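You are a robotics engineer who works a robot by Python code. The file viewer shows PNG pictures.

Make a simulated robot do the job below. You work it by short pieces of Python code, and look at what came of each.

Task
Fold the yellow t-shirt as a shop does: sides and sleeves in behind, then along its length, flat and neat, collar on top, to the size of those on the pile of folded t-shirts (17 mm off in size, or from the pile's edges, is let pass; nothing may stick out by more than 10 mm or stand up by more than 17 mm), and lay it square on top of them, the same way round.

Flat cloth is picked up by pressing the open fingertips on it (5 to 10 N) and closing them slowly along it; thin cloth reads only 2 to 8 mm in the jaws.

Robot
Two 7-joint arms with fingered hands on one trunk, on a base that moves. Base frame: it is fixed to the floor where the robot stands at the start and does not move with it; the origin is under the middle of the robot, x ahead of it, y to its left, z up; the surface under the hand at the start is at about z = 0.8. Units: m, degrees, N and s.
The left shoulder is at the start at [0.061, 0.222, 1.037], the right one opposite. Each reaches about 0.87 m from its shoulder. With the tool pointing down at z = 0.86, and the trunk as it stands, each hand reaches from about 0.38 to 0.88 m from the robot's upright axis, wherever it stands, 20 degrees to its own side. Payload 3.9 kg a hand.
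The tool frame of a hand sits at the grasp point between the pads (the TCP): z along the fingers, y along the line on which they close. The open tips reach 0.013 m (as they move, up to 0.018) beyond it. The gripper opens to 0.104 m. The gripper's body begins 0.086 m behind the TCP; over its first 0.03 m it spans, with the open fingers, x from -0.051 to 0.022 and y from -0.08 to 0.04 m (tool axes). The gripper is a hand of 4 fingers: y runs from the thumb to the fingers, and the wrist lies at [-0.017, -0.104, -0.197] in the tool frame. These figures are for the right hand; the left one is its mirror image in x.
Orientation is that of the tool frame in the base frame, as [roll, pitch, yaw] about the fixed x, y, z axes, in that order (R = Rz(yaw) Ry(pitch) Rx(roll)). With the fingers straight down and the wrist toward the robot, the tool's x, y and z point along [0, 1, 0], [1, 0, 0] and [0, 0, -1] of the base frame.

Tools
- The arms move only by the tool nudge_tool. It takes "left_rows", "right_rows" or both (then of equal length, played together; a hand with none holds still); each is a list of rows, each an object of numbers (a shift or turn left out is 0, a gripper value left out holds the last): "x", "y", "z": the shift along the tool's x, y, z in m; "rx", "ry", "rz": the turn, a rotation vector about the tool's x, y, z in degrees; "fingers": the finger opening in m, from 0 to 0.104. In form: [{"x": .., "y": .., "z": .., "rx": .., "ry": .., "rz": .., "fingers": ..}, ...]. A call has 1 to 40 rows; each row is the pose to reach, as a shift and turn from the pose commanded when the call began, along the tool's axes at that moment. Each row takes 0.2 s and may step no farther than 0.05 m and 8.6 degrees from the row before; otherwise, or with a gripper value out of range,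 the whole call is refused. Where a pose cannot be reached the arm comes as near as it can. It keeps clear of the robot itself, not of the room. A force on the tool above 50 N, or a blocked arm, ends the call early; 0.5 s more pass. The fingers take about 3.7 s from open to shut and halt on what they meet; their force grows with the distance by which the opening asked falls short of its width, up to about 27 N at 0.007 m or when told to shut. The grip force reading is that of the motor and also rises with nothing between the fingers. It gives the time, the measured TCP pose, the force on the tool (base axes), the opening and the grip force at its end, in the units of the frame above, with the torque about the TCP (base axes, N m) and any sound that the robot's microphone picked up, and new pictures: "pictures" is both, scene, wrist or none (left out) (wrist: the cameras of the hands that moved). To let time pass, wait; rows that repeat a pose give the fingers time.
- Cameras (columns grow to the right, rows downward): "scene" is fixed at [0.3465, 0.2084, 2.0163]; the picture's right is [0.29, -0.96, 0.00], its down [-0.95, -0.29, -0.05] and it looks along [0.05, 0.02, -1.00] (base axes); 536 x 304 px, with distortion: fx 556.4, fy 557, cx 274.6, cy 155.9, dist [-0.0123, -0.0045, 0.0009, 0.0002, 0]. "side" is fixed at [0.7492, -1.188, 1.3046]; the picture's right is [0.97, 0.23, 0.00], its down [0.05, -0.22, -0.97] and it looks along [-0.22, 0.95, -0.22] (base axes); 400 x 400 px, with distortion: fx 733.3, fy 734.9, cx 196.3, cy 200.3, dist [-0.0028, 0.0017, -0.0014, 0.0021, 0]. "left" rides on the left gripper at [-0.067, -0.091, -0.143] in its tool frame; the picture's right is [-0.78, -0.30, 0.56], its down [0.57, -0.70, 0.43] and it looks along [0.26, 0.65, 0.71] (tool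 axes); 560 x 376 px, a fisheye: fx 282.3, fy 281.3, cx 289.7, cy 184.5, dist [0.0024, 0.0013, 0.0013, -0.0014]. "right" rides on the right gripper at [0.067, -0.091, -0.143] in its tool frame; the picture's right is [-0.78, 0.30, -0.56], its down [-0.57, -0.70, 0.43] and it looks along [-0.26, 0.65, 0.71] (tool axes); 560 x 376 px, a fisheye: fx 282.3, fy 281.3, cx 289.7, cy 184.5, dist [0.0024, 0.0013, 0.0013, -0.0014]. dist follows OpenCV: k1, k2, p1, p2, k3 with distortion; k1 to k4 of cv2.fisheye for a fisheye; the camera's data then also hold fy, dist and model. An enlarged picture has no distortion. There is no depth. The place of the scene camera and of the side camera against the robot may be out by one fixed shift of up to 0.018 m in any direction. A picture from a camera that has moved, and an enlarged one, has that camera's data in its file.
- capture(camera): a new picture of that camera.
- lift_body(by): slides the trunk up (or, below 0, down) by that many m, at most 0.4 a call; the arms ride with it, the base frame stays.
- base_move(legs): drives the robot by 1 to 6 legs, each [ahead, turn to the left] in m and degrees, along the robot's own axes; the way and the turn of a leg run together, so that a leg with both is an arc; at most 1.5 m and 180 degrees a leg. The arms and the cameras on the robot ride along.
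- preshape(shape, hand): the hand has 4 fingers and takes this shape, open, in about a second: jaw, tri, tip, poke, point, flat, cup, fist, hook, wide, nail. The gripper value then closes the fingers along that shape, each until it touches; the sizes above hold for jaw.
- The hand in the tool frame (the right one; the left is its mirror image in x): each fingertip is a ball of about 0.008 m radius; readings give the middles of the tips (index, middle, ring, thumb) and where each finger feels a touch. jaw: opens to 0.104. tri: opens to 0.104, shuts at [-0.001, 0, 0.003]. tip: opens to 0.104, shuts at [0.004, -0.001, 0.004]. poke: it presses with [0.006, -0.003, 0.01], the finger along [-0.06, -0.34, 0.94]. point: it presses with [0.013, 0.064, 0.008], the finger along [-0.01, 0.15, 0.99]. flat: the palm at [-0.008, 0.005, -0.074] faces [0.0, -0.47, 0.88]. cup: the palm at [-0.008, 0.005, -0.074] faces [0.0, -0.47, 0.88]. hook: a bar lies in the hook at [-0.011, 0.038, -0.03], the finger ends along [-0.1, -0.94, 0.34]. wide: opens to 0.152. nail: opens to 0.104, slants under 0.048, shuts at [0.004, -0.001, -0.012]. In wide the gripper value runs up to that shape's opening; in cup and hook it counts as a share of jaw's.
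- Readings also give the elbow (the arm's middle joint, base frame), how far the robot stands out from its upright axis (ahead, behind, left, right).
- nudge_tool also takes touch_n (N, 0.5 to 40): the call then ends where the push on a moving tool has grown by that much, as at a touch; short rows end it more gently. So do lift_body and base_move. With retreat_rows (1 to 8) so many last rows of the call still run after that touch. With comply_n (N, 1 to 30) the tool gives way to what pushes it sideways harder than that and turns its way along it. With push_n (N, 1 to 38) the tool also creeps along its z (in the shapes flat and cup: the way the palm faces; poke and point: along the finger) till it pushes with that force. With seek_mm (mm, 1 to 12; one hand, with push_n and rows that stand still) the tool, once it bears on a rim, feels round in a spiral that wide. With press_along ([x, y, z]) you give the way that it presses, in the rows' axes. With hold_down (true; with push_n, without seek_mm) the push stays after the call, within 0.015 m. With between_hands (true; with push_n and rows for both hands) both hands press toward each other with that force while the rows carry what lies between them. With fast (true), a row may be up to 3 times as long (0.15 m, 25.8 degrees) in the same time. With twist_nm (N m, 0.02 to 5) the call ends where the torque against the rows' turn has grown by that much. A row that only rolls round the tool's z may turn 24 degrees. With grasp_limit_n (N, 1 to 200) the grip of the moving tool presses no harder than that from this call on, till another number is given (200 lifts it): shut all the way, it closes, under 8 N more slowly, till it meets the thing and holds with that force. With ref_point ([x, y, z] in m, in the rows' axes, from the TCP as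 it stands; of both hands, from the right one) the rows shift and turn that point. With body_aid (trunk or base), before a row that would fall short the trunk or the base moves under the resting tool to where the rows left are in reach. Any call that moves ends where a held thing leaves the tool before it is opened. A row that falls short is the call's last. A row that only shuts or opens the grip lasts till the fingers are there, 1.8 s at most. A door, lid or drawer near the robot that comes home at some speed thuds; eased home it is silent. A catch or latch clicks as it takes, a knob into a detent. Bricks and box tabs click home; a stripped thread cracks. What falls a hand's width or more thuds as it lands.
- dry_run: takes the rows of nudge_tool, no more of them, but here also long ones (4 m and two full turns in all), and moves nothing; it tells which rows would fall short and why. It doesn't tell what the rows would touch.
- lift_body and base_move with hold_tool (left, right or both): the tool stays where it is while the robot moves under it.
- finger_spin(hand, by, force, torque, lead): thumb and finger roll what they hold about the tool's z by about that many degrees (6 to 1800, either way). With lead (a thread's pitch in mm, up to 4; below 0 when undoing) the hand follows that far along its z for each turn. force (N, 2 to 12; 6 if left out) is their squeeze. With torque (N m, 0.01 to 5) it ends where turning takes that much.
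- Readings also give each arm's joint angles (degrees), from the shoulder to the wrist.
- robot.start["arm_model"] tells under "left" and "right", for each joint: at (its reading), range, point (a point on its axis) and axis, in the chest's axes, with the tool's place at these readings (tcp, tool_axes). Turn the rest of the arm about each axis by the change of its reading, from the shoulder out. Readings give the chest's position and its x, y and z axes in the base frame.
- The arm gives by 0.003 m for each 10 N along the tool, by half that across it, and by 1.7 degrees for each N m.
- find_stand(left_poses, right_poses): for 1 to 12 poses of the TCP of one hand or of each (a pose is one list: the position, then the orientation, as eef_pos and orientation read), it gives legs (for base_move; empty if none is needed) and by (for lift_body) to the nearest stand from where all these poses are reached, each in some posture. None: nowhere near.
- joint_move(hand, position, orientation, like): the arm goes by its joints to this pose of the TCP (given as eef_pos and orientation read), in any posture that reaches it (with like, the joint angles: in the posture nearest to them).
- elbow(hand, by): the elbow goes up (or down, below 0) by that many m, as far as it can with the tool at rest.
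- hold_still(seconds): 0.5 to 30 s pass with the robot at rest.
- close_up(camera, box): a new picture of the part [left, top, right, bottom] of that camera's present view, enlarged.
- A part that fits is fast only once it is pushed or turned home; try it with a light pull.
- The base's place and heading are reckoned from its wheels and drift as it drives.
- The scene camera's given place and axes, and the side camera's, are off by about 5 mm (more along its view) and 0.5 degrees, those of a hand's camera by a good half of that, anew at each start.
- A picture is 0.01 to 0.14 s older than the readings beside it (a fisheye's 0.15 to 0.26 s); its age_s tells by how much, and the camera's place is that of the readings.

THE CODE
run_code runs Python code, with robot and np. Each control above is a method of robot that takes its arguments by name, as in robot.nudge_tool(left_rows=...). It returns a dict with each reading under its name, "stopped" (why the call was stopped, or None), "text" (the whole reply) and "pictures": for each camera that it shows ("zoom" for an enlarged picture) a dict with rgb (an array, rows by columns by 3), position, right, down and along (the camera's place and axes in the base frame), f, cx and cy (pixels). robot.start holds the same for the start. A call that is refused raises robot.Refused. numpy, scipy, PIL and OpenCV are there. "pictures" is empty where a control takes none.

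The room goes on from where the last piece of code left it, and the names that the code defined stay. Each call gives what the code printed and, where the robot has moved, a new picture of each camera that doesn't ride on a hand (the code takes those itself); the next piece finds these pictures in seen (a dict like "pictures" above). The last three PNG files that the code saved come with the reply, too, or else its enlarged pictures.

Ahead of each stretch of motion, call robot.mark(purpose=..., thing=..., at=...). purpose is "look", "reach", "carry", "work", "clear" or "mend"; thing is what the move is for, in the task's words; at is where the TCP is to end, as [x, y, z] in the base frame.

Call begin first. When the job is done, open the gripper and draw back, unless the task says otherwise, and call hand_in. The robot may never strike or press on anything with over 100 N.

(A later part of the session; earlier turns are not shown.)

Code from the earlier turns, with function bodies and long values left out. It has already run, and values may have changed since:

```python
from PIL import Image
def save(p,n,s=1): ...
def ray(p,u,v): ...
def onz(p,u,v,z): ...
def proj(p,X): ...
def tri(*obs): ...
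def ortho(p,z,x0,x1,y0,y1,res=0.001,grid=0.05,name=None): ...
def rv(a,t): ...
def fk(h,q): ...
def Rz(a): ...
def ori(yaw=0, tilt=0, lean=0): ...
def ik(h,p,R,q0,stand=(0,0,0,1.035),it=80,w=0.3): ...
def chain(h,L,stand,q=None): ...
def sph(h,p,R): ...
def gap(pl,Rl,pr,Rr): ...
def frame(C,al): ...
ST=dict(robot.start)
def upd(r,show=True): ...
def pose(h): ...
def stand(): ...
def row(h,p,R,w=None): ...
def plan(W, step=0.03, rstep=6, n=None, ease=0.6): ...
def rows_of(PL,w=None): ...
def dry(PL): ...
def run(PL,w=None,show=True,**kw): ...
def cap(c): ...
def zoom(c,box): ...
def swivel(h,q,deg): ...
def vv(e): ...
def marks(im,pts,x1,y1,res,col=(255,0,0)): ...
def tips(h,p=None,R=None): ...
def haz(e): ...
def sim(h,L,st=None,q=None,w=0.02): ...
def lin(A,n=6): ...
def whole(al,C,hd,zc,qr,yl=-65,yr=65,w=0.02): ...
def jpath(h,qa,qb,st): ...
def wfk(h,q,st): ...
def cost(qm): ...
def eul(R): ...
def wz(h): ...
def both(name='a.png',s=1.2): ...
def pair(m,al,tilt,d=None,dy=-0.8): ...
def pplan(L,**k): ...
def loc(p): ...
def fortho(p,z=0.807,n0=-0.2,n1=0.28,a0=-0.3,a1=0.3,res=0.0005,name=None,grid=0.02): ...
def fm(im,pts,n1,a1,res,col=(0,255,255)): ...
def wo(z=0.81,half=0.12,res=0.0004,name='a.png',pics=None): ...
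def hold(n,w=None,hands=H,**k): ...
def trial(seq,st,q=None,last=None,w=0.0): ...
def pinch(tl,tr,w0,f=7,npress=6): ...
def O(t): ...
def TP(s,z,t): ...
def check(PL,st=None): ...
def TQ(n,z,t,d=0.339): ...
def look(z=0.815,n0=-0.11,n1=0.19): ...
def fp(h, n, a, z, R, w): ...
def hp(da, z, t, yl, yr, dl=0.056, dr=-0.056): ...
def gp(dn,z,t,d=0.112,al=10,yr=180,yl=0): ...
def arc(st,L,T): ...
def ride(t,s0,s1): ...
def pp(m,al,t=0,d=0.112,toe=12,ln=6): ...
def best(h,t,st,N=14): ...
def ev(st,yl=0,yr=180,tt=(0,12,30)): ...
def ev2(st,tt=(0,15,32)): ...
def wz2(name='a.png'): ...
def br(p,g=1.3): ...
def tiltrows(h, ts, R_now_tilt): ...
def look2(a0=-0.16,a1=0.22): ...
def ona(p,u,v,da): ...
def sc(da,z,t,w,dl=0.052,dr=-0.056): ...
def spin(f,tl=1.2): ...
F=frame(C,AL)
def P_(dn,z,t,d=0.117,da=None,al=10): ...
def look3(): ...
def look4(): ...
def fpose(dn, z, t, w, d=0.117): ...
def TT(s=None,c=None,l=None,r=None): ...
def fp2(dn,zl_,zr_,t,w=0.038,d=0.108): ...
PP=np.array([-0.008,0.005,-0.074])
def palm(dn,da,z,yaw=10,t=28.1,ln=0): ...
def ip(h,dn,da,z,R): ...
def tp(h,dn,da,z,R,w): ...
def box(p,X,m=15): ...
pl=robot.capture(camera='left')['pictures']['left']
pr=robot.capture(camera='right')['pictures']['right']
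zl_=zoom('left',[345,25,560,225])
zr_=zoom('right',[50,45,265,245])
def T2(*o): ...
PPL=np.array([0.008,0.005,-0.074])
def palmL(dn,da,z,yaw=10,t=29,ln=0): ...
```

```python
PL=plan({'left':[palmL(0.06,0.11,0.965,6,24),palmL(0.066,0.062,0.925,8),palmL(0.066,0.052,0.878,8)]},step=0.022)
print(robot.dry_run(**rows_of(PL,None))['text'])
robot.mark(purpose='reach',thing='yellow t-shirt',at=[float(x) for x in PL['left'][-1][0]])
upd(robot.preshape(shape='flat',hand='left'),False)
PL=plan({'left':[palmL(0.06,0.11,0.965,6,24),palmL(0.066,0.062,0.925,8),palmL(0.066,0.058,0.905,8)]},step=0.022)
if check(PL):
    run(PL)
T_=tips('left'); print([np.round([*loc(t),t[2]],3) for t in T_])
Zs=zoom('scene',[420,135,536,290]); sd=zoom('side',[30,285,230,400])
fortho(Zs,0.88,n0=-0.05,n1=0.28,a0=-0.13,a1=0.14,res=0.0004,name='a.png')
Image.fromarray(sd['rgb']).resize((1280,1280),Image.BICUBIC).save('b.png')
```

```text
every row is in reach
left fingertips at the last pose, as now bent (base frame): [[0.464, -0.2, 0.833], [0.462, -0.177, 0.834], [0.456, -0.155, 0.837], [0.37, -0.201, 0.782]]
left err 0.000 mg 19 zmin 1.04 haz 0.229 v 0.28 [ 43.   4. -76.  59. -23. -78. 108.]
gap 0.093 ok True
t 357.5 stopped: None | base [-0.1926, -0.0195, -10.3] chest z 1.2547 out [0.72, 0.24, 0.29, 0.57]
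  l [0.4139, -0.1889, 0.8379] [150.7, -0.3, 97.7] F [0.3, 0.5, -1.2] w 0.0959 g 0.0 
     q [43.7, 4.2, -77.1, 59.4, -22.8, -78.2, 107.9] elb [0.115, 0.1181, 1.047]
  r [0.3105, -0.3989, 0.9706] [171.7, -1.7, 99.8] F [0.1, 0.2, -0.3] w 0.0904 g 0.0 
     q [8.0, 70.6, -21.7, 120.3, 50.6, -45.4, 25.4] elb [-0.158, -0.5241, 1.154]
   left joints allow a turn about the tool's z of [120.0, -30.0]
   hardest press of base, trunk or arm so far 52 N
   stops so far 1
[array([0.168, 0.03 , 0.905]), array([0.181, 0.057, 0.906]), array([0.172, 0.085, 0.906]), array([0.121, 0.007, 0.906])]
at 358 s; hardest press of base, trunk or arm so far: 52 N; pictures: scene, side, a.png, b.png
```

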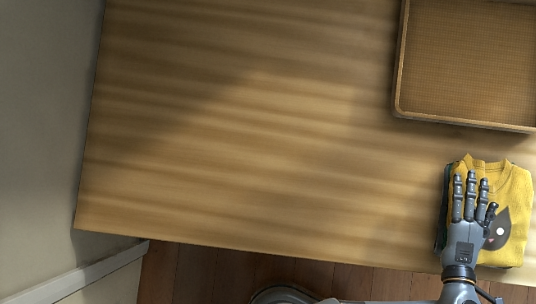

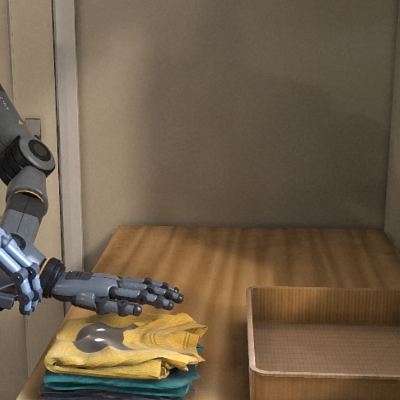

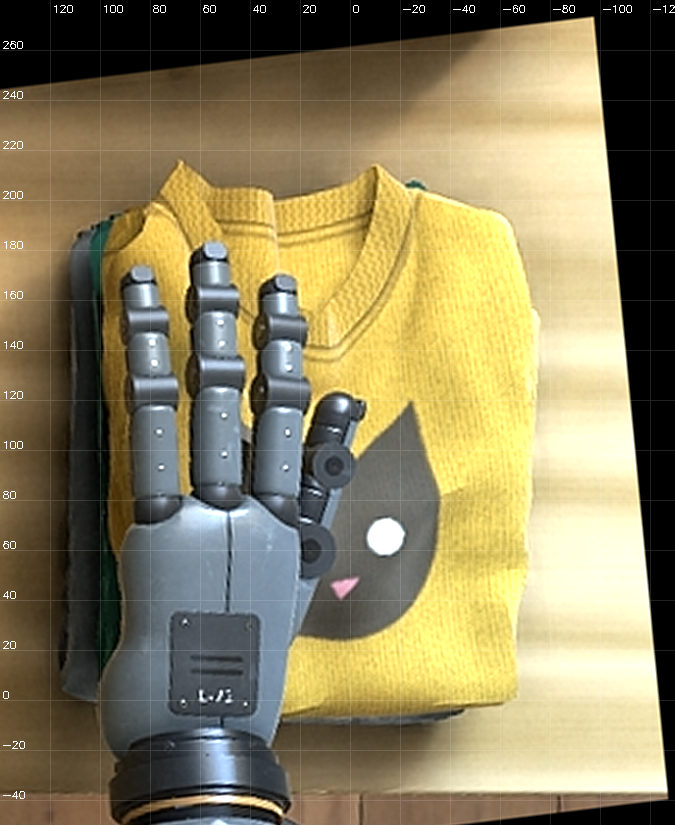

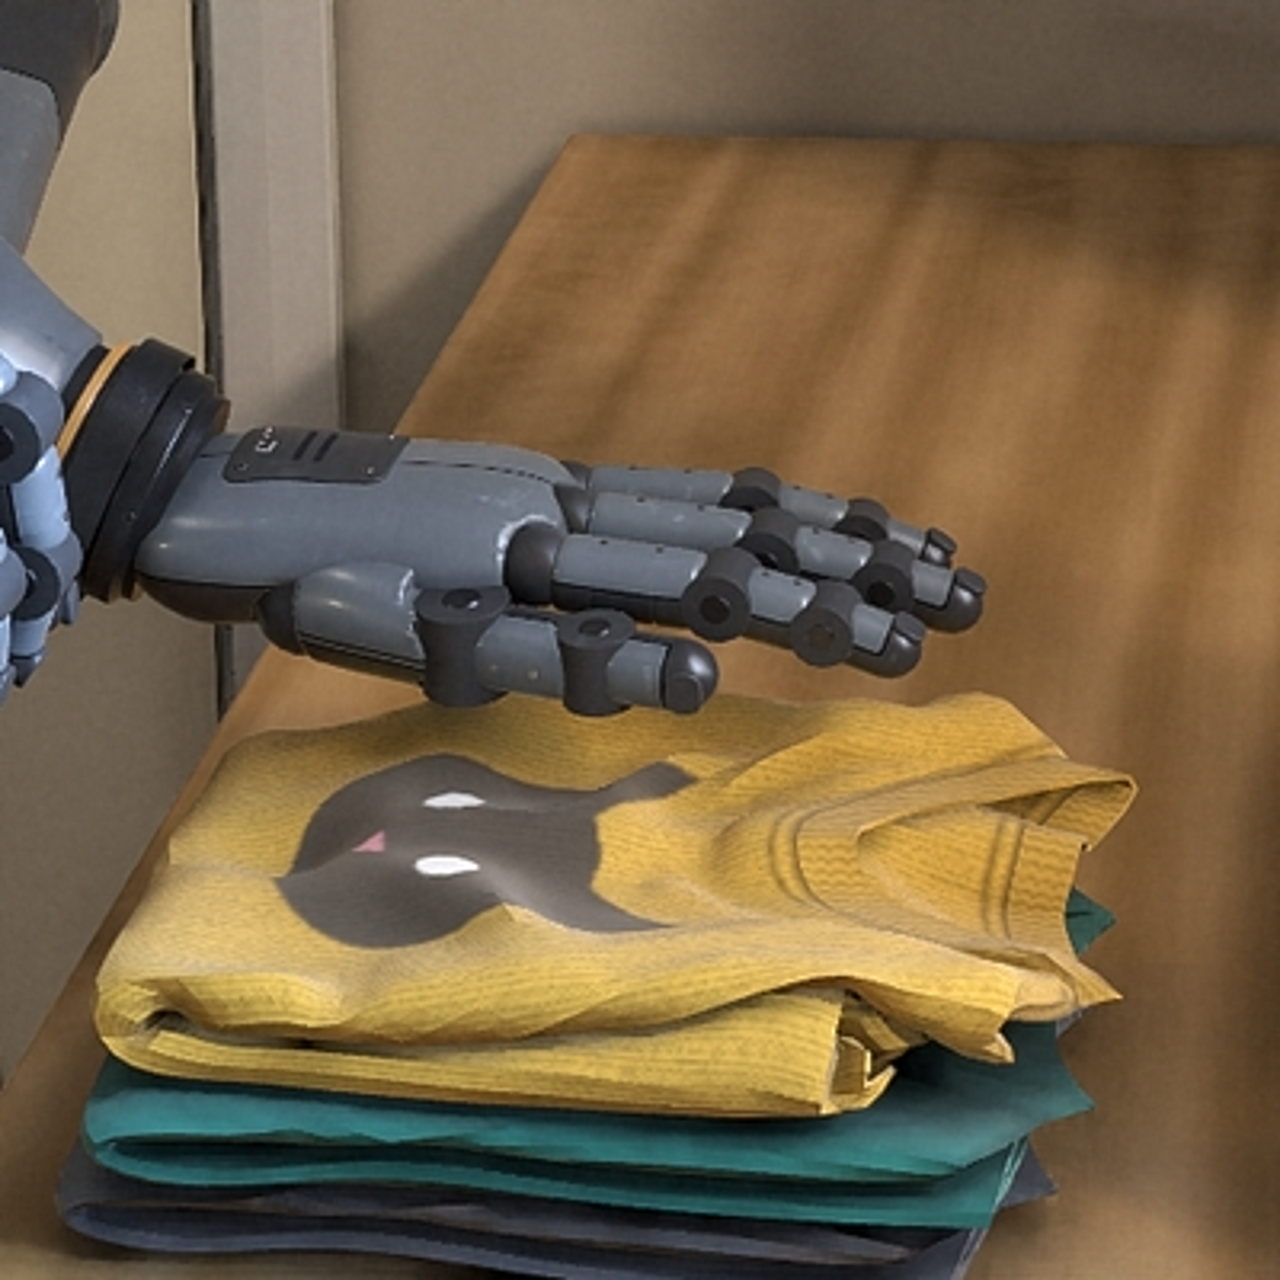

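```python
PL=plan({'left':[palmL(0.068,0.053,0.89,8),palmL(0.069,0.05,0.876,8)]},step=0.008)
robot.mark(purpose='work',thing='yellow t-shirt',at=[float(x) for x in PL['left'][-1][0]])
run(PL,show=False); print(ST['stopped'],ST['left_force'])
hold(8,hands=['left'],push_n=9); p,R=pose('left'); q_=p+R@PPL; print(ST['stopped'],ST['left_force'],loc(q_),q_[2])
sd=zoom('side',[30,285,230,400]); Image.fromarray(sd['rgb']).resize((1000,1000),Image.BICUBIC).save('c.png')
l_=loc(q_)
PL=plan({'left':[palmL(l_[0],l_[1],0.895,8),palmL(0.064,0.06,0.93,8),palmL(0.04,0.17,0.99,4,26)]},step=0.02)
if check(PL):
    robot.mark(purpose='clear',thing='yellow t-shirt',at=[float(x) for x in PL['left'][-1][0]])
    run(PL)
Zs=zoom('scene',[420,135,536,290]); sd=zoom('side',[30,285,230,400])
fortho(Zs,0.858,n0=-0.05,n1=0.28,a0=-0.13,a1=0.14,res=0.0004,name='a.png')
Image.fromarray(sd['rgb']).resize((1280,1280),Image.BICUBIC).save('b.png')
```

```text
None [-0.1, 0.5, -0.8]
None [1.3, 1.3, 8.9] [0.0691 0.0496] 0.8630224686821327
left err 0.000 mg 22 zmin 1.04 haz 0.275 v 0.23 [ 33.  29. -69. 104. -23. -88.  93.]
gap 0.088 ok True
t 363.6 stopped: None | base [-0.1926, -0.0195, -10.3] chest z 1.2548 out [0.65, 0.24, 0.39, 0.57]
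  l [0.3654, -0.0854, 0.9182] [153.7, -0.3, 94.2] F [0.0, 0.5, -1.1] w 0.0959 g 0.1 
     q [34.4, 29.9, -71.2, 103.5, -21.8, -88.1, 94.6] elb [0.1129, 0.2561, 1.047]
  r [0.3105, -0.3987, 0.971] [171.7, -1.7, 99.8] F [0.3, 0.1, -0.3] w 0.0904 g 0.0 
     q [8.0, 70.6, -21.7, 120.3, 50.6, -45.4, 25.4] elb [-0.158, -0.5241, 1.154]
   left joints allow a turn about the tool's z of [110.0, -70.0]
   hardest press of base, trunk or arm so far 52 N
   stops so far 1
at 364 s; hardest press of base, trunk or arm so far: 52 N; pictures: scene, side, c.png, a.png, b.png
```

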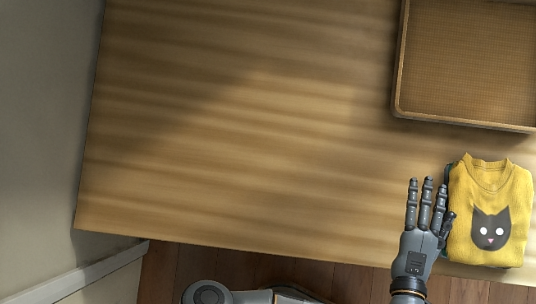

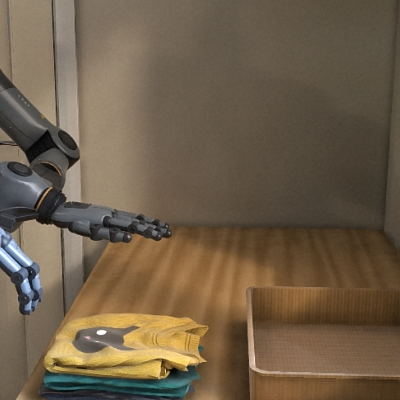

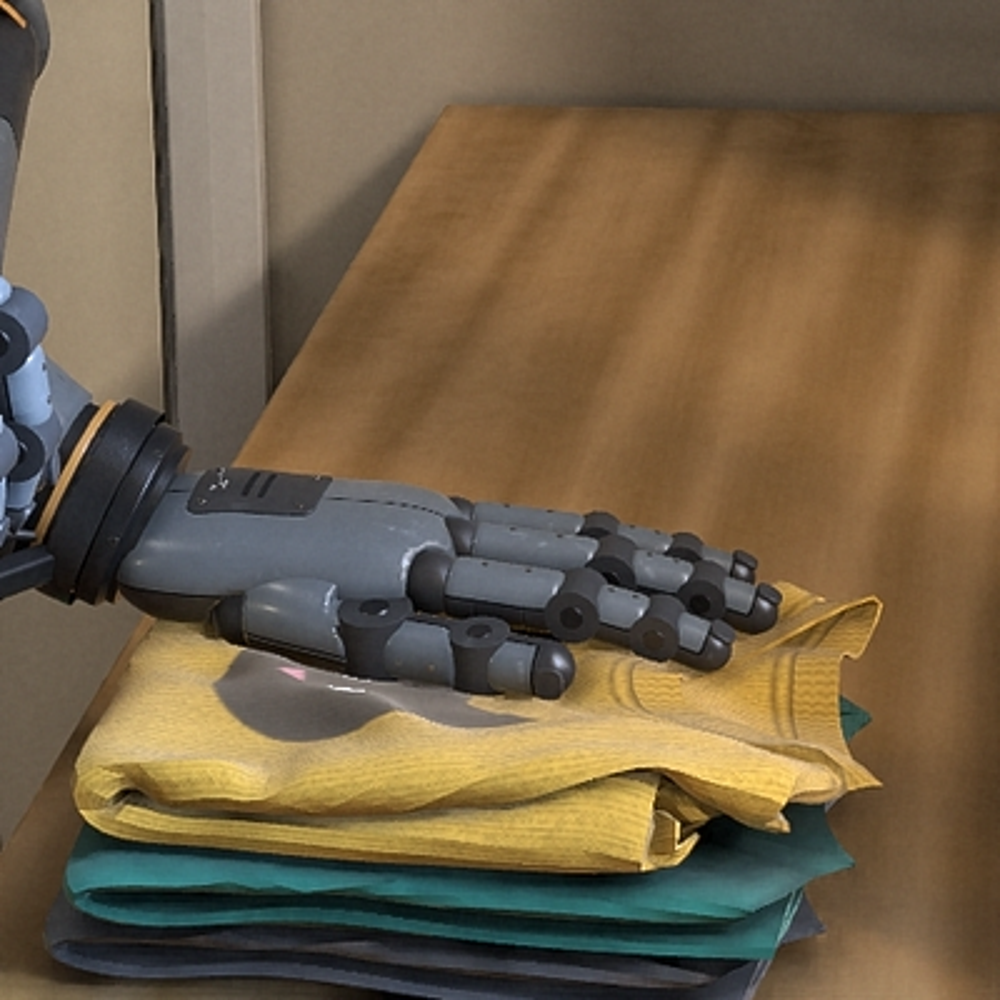

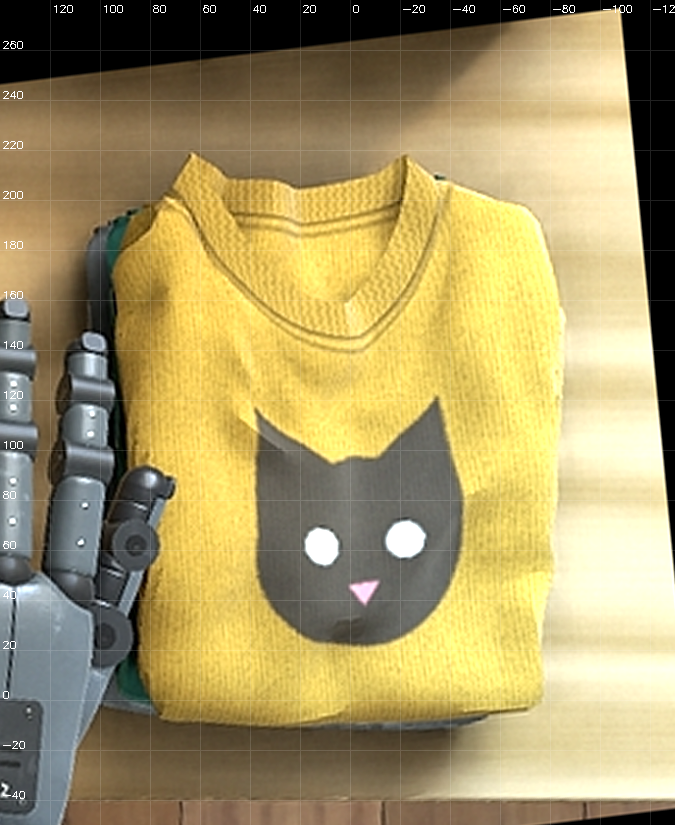

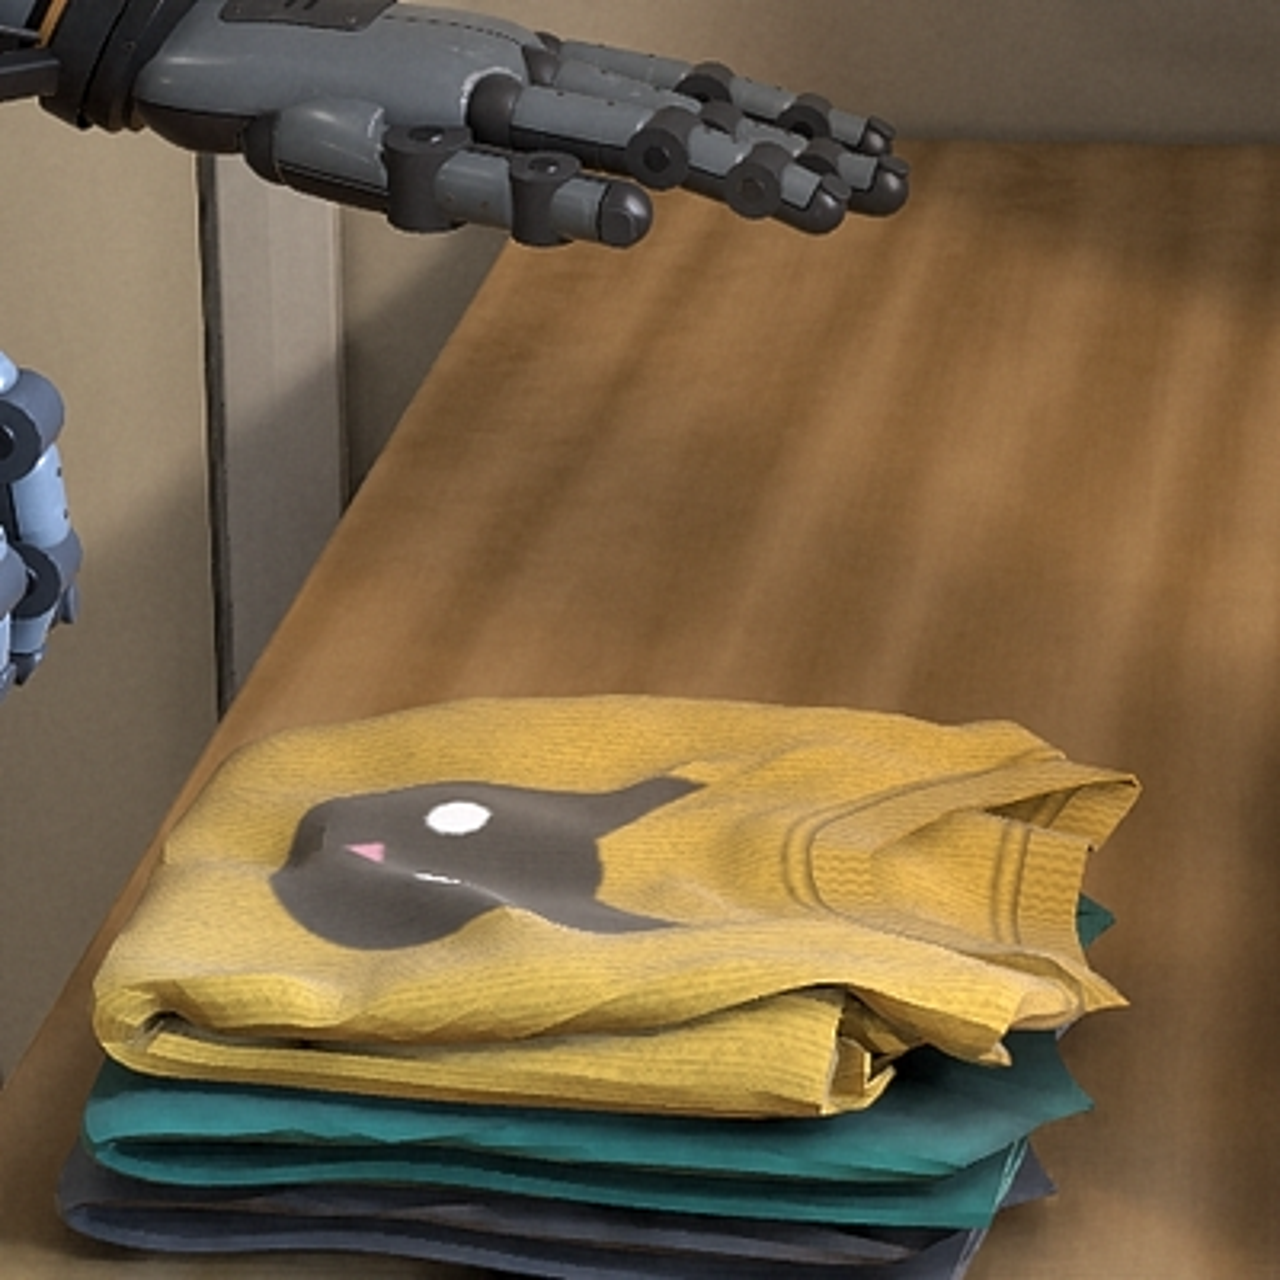

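```python
for u,v,da in [(620,695,0.08),(620,695,0.07),(480,699,0.08),(480,699,0.07),(850,710,0.07),(1005,720,0.07),(830,978,-0.08),(508,905,-0.042),(800,922,-0.06)]:
    print(u,v,da,ona(sd,u/3.2,v/3.2,da))
zr_=zoom('right',[50,45,265,245]); 
Image.fromarray(zr_['rgb']).resize((1400,1400),Image.BICUBIC).save('b.png')
pl=robot.capture(camera='left')['pictures']['left']
uv=proj(pl,np.array([F(0,0.09,0.85),F(0.21,0.09,0.85),F(0,-0.09,0.87),F(0.21,-0.09,0.87)])); print(uv)
Image.fromarray(pl['rgb']).resize((1120,752),Image.BICUBIC).save('a.png')
Image.fromarray(Zs['rgb']).resize((1340,765),Image.BICUBIC).save('c.png')
```

```text
620 695 0.08 [0.087 0.08  0.877]
620 695 0.07 [0.089 0.07  0.881]
480 699 0.08 [0.053 0.08  0.875]
480 699 0.07 [0.055 0.07  0.879]
850 710 0.07 [0.145 0.07  0.878]
1005 720 0.07 [0.183 0.07  0.877]
830 978 -0.08 [ 0.155 -0.08   0.878]
508 905 -0.042 [ 0.08  -0.042  0.876]
800 922 -0.06 [ 0.147 -0.06   0.882]
[[472.1765 299.1445]
 [361.416  172.1972]
 [620.9738  98.9454]
 [460.3818  71.0892]]
at 364 s; hardest press of base, trunk or arm so far: 52 N; pictures: b.png, a.png, c.png
```

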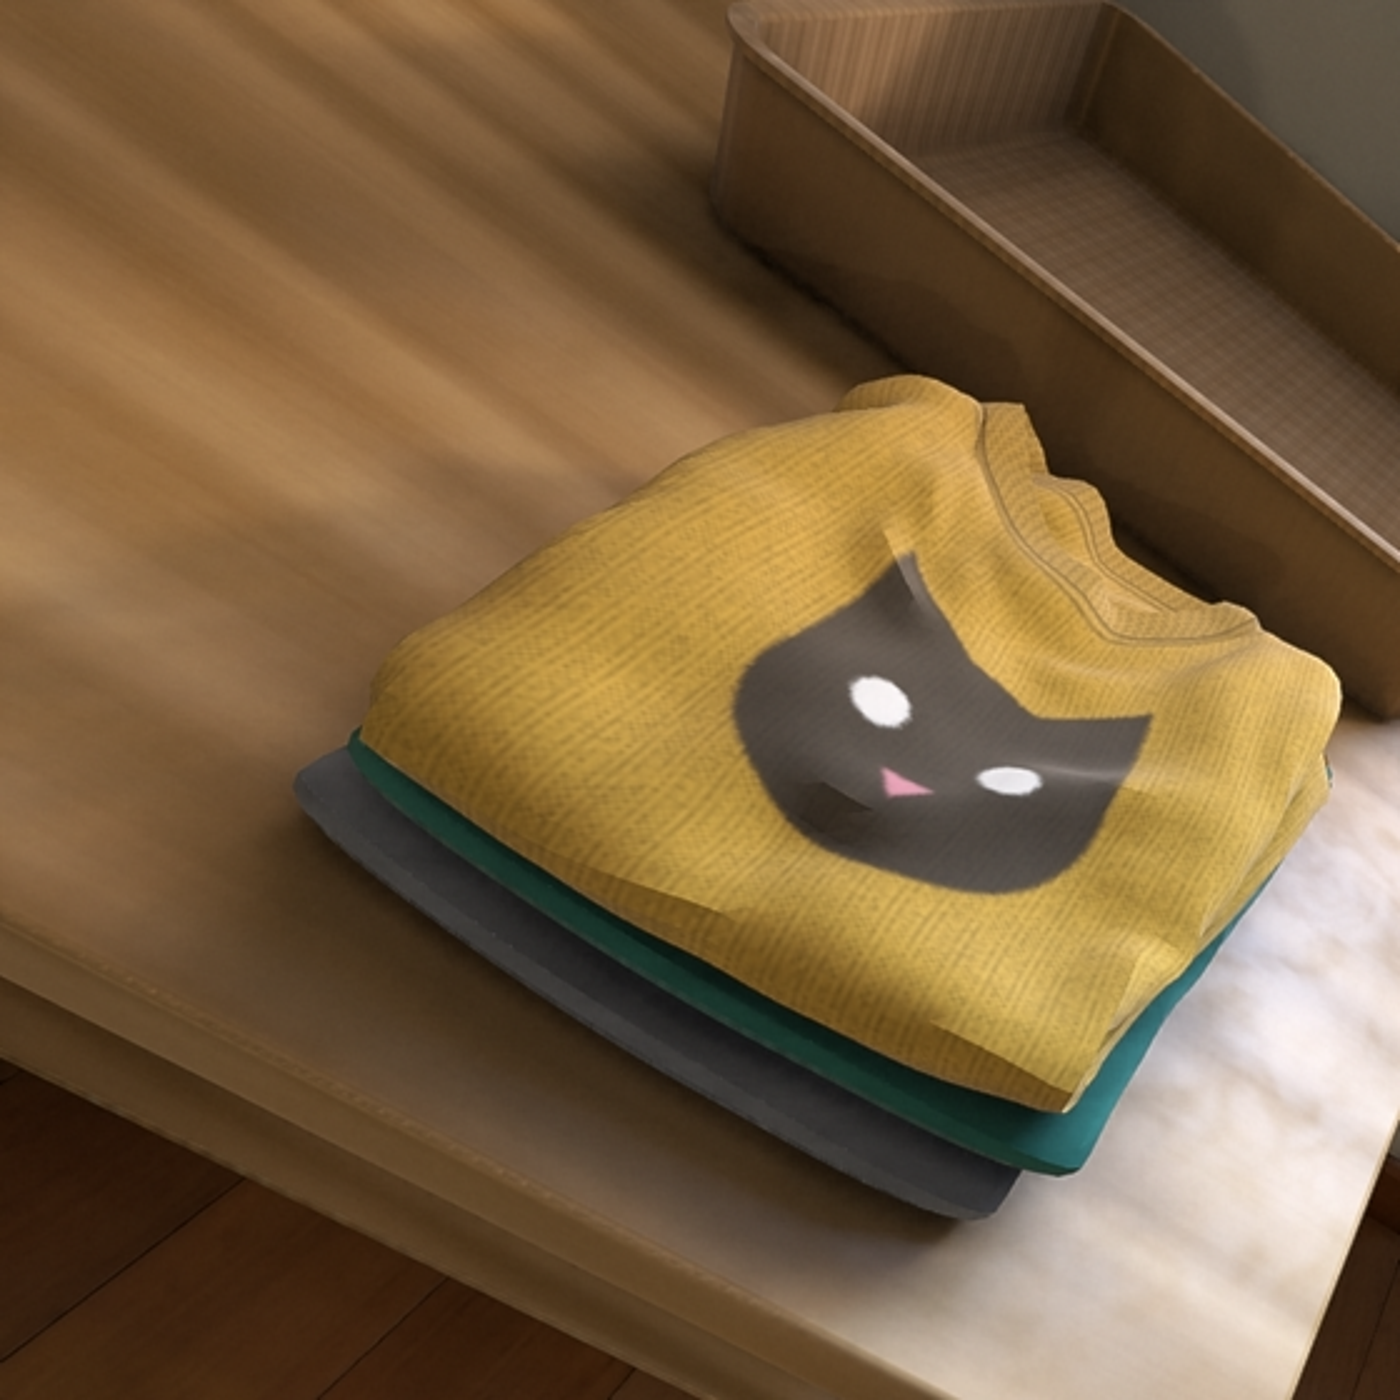

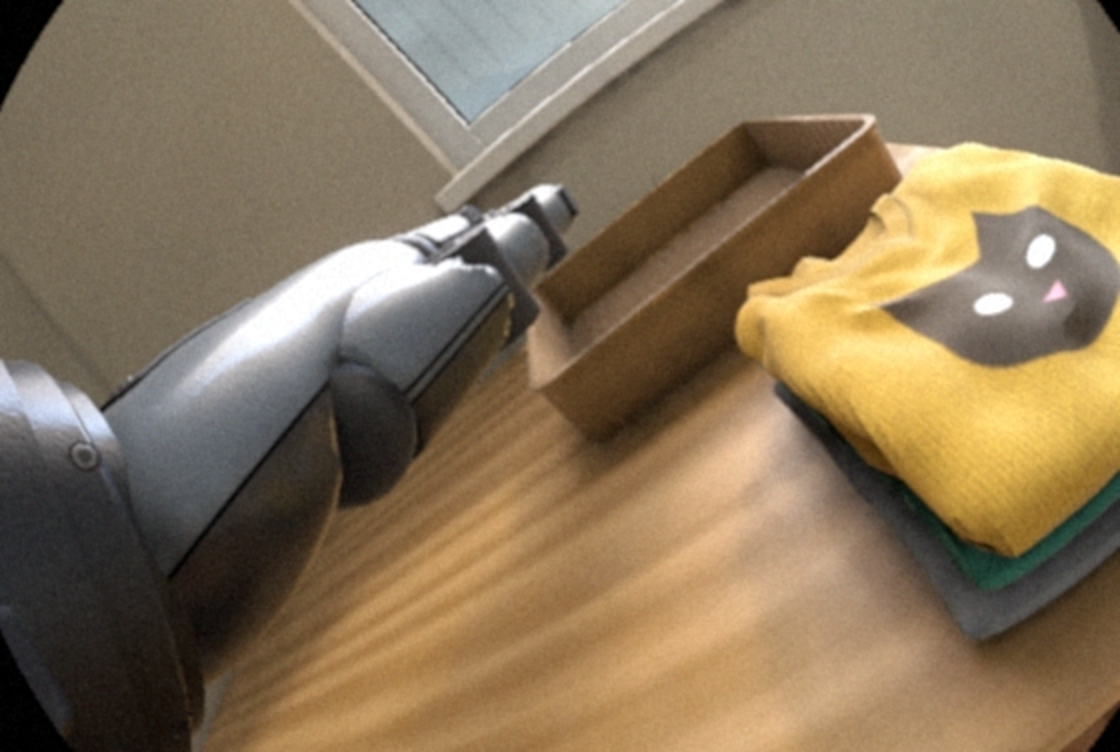

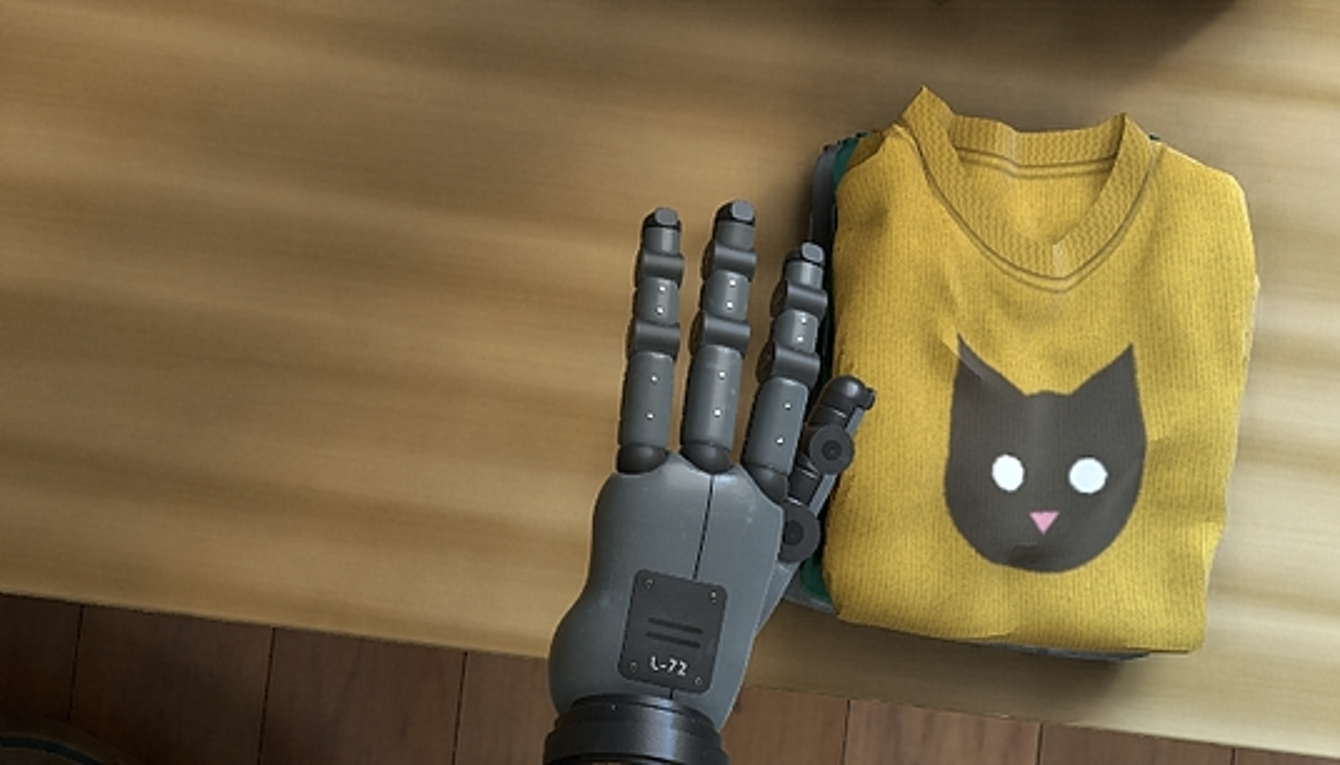

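```python
PL=plan({'left':[(F(0.04,0.25,0.98),ori(-2,14,0))]},step=0.025)
if check(PL):
    robot.mark(purpose='clear',thing='yellow t-shirt',at=[float(x) for x in PL['left'][-1][0]])
    run(PL)
Zs=zoom('scene',[420,135,536,290]); sd=zoom('side',[30,285,230,400])
fortho(Zs,0.858,n0=-0.05,n1=0.28,a0=-0.13,a1=0.14,res=0.0004,name='a.png')
pl=robot.capture(camera='left')['pictures']['left']
uv=proj(pl,np.array([F(0,0.1,0.81),F(0.21,0.1,0.81),F(0,-0.09,0.87),F(0.21,-0.09,0.87)])); print(uv)
zl_=zoom('left',[max(0,uv[:,0].min()-15),max(0,uv[:,1].min()-15),min(560,uv[:,0].max()+15),min(376,uv[:,1].max()+15)])
Image.fromarray(zl_['rgb']).resize((1120,int(1120*zl_['rgb'].shape[0]/zl_['rgb'].shape[1])),Image.BICUBIC).save('b.png')
Image.fromarray(Zs['rgb']).resize((1340,765),Image.BICUBIC).save('c.png')
```

```text
left err 0.000 mg 12 zmin 1.05 haz 0.177 v 0.33 [ 27.  50. -58. 132.  -2. -89.  82.]
gap 0.168 ok True
t 365.4 stopped: None | base [-0.1926, -0.0195, -10.3] chest z 1.2547 out [0.64, 0.24, 0.49, 0.57]
  l [0.3237, -0.0012, 0.98] [165.9, -0.1, 87.5] F [0.4, 0.5, -0.2] w 0.0959 g 0.1 
     q [28.0, 50.5, -58.8, 131.9, -1.8, -88.2, 82.3] elb [0.092, 0.3541, 1.089]
  r [0.3106, -0.3989, 0.9708] [171.7, -1.7, 99.8] F [0.3, 0.2, -0.4] w 0.0904 g 0.1 
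     q [8.0, 70.6, -21.7, 120.3, 50.6, -45.4, 25.4] elb [-0.158, -0.5241, 1.154]
   left joints allow a turn about the tool's z of [280.0, -60.0]
   hardest press of base, trunk or arm so far 52 N
   stops so far 1
[[512.43   233.8207]
 [397.0578 156.451 ]
 [585.4694  81.1222]
 [457.9616  51.4255]]
at 365 s; hardest press of base, trunk or arm so far: 52 N; pictures: scene, side, a.png, b.png, c.png
```

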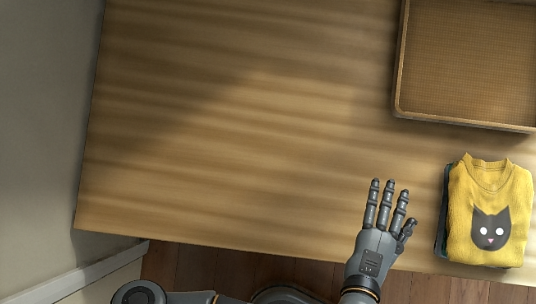

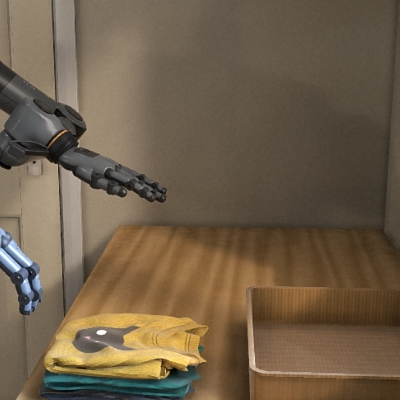

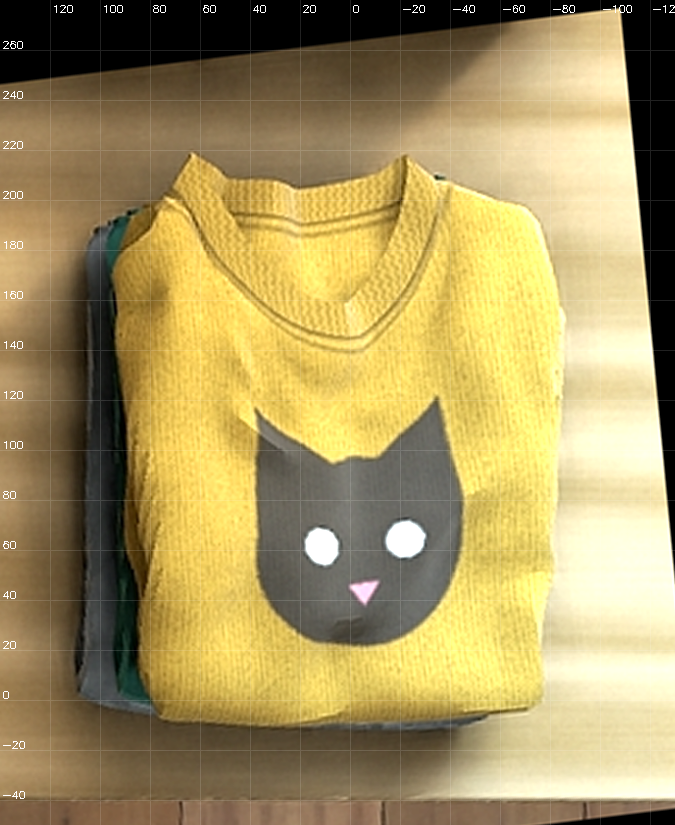

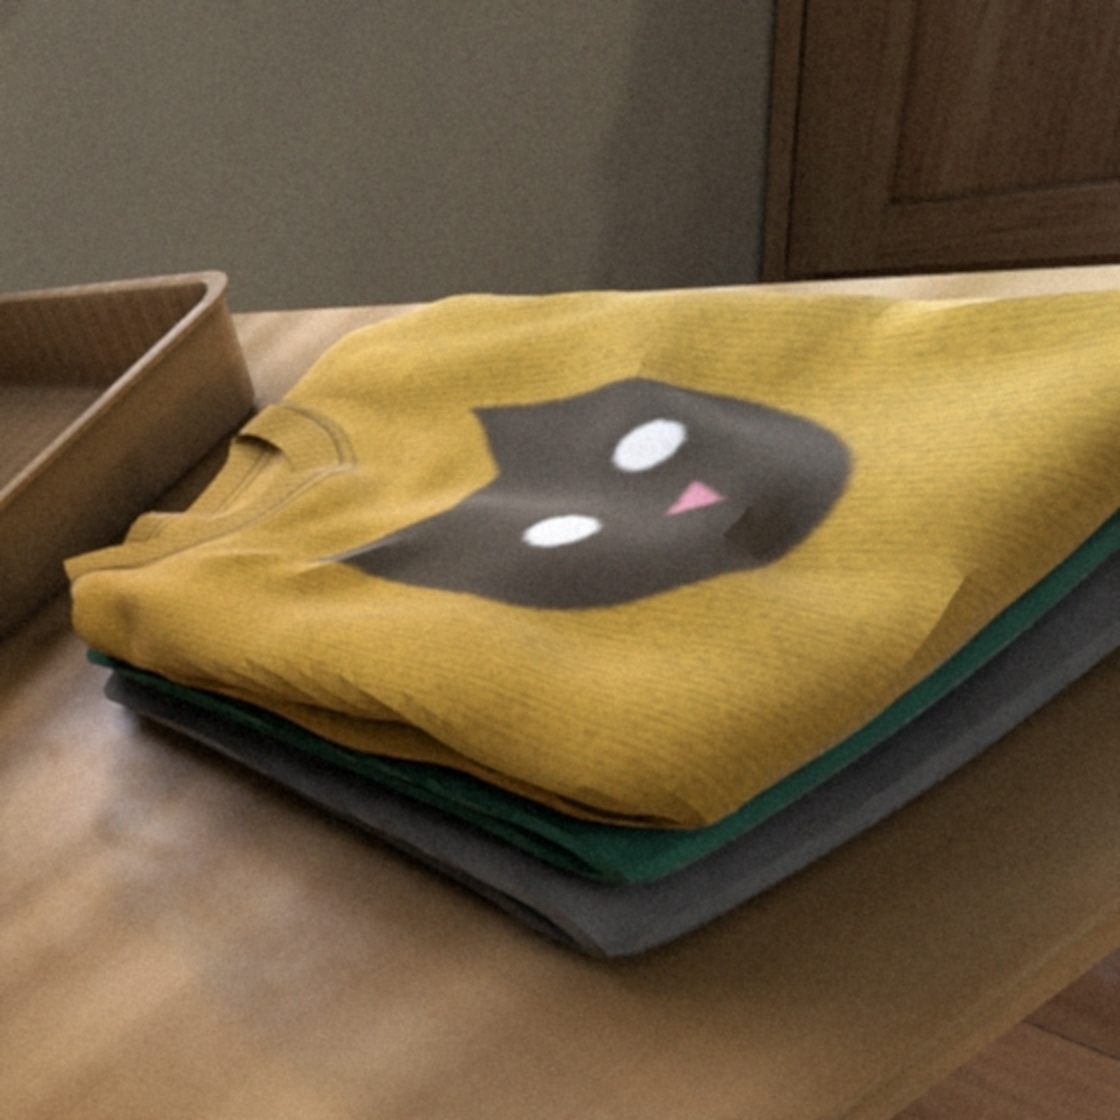

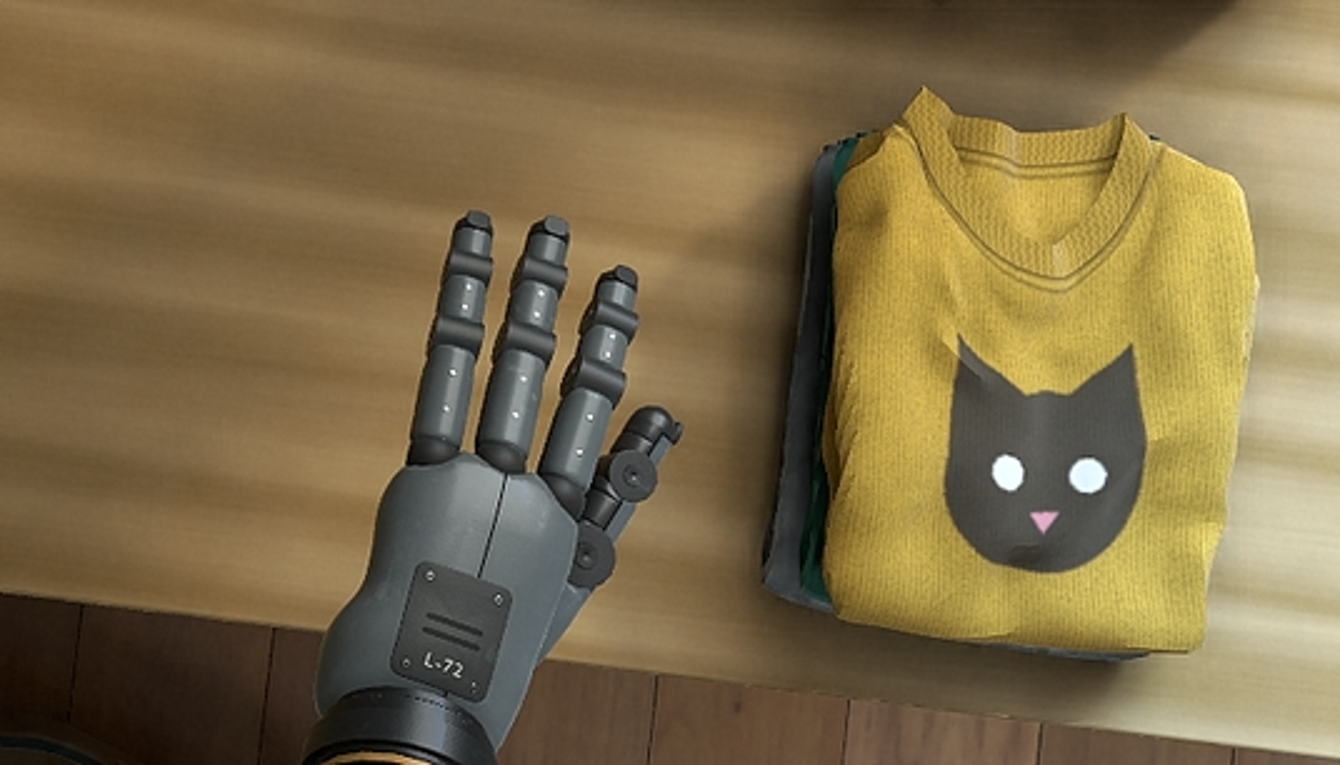

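Request:
hand_in()

```text
Handed in.
```

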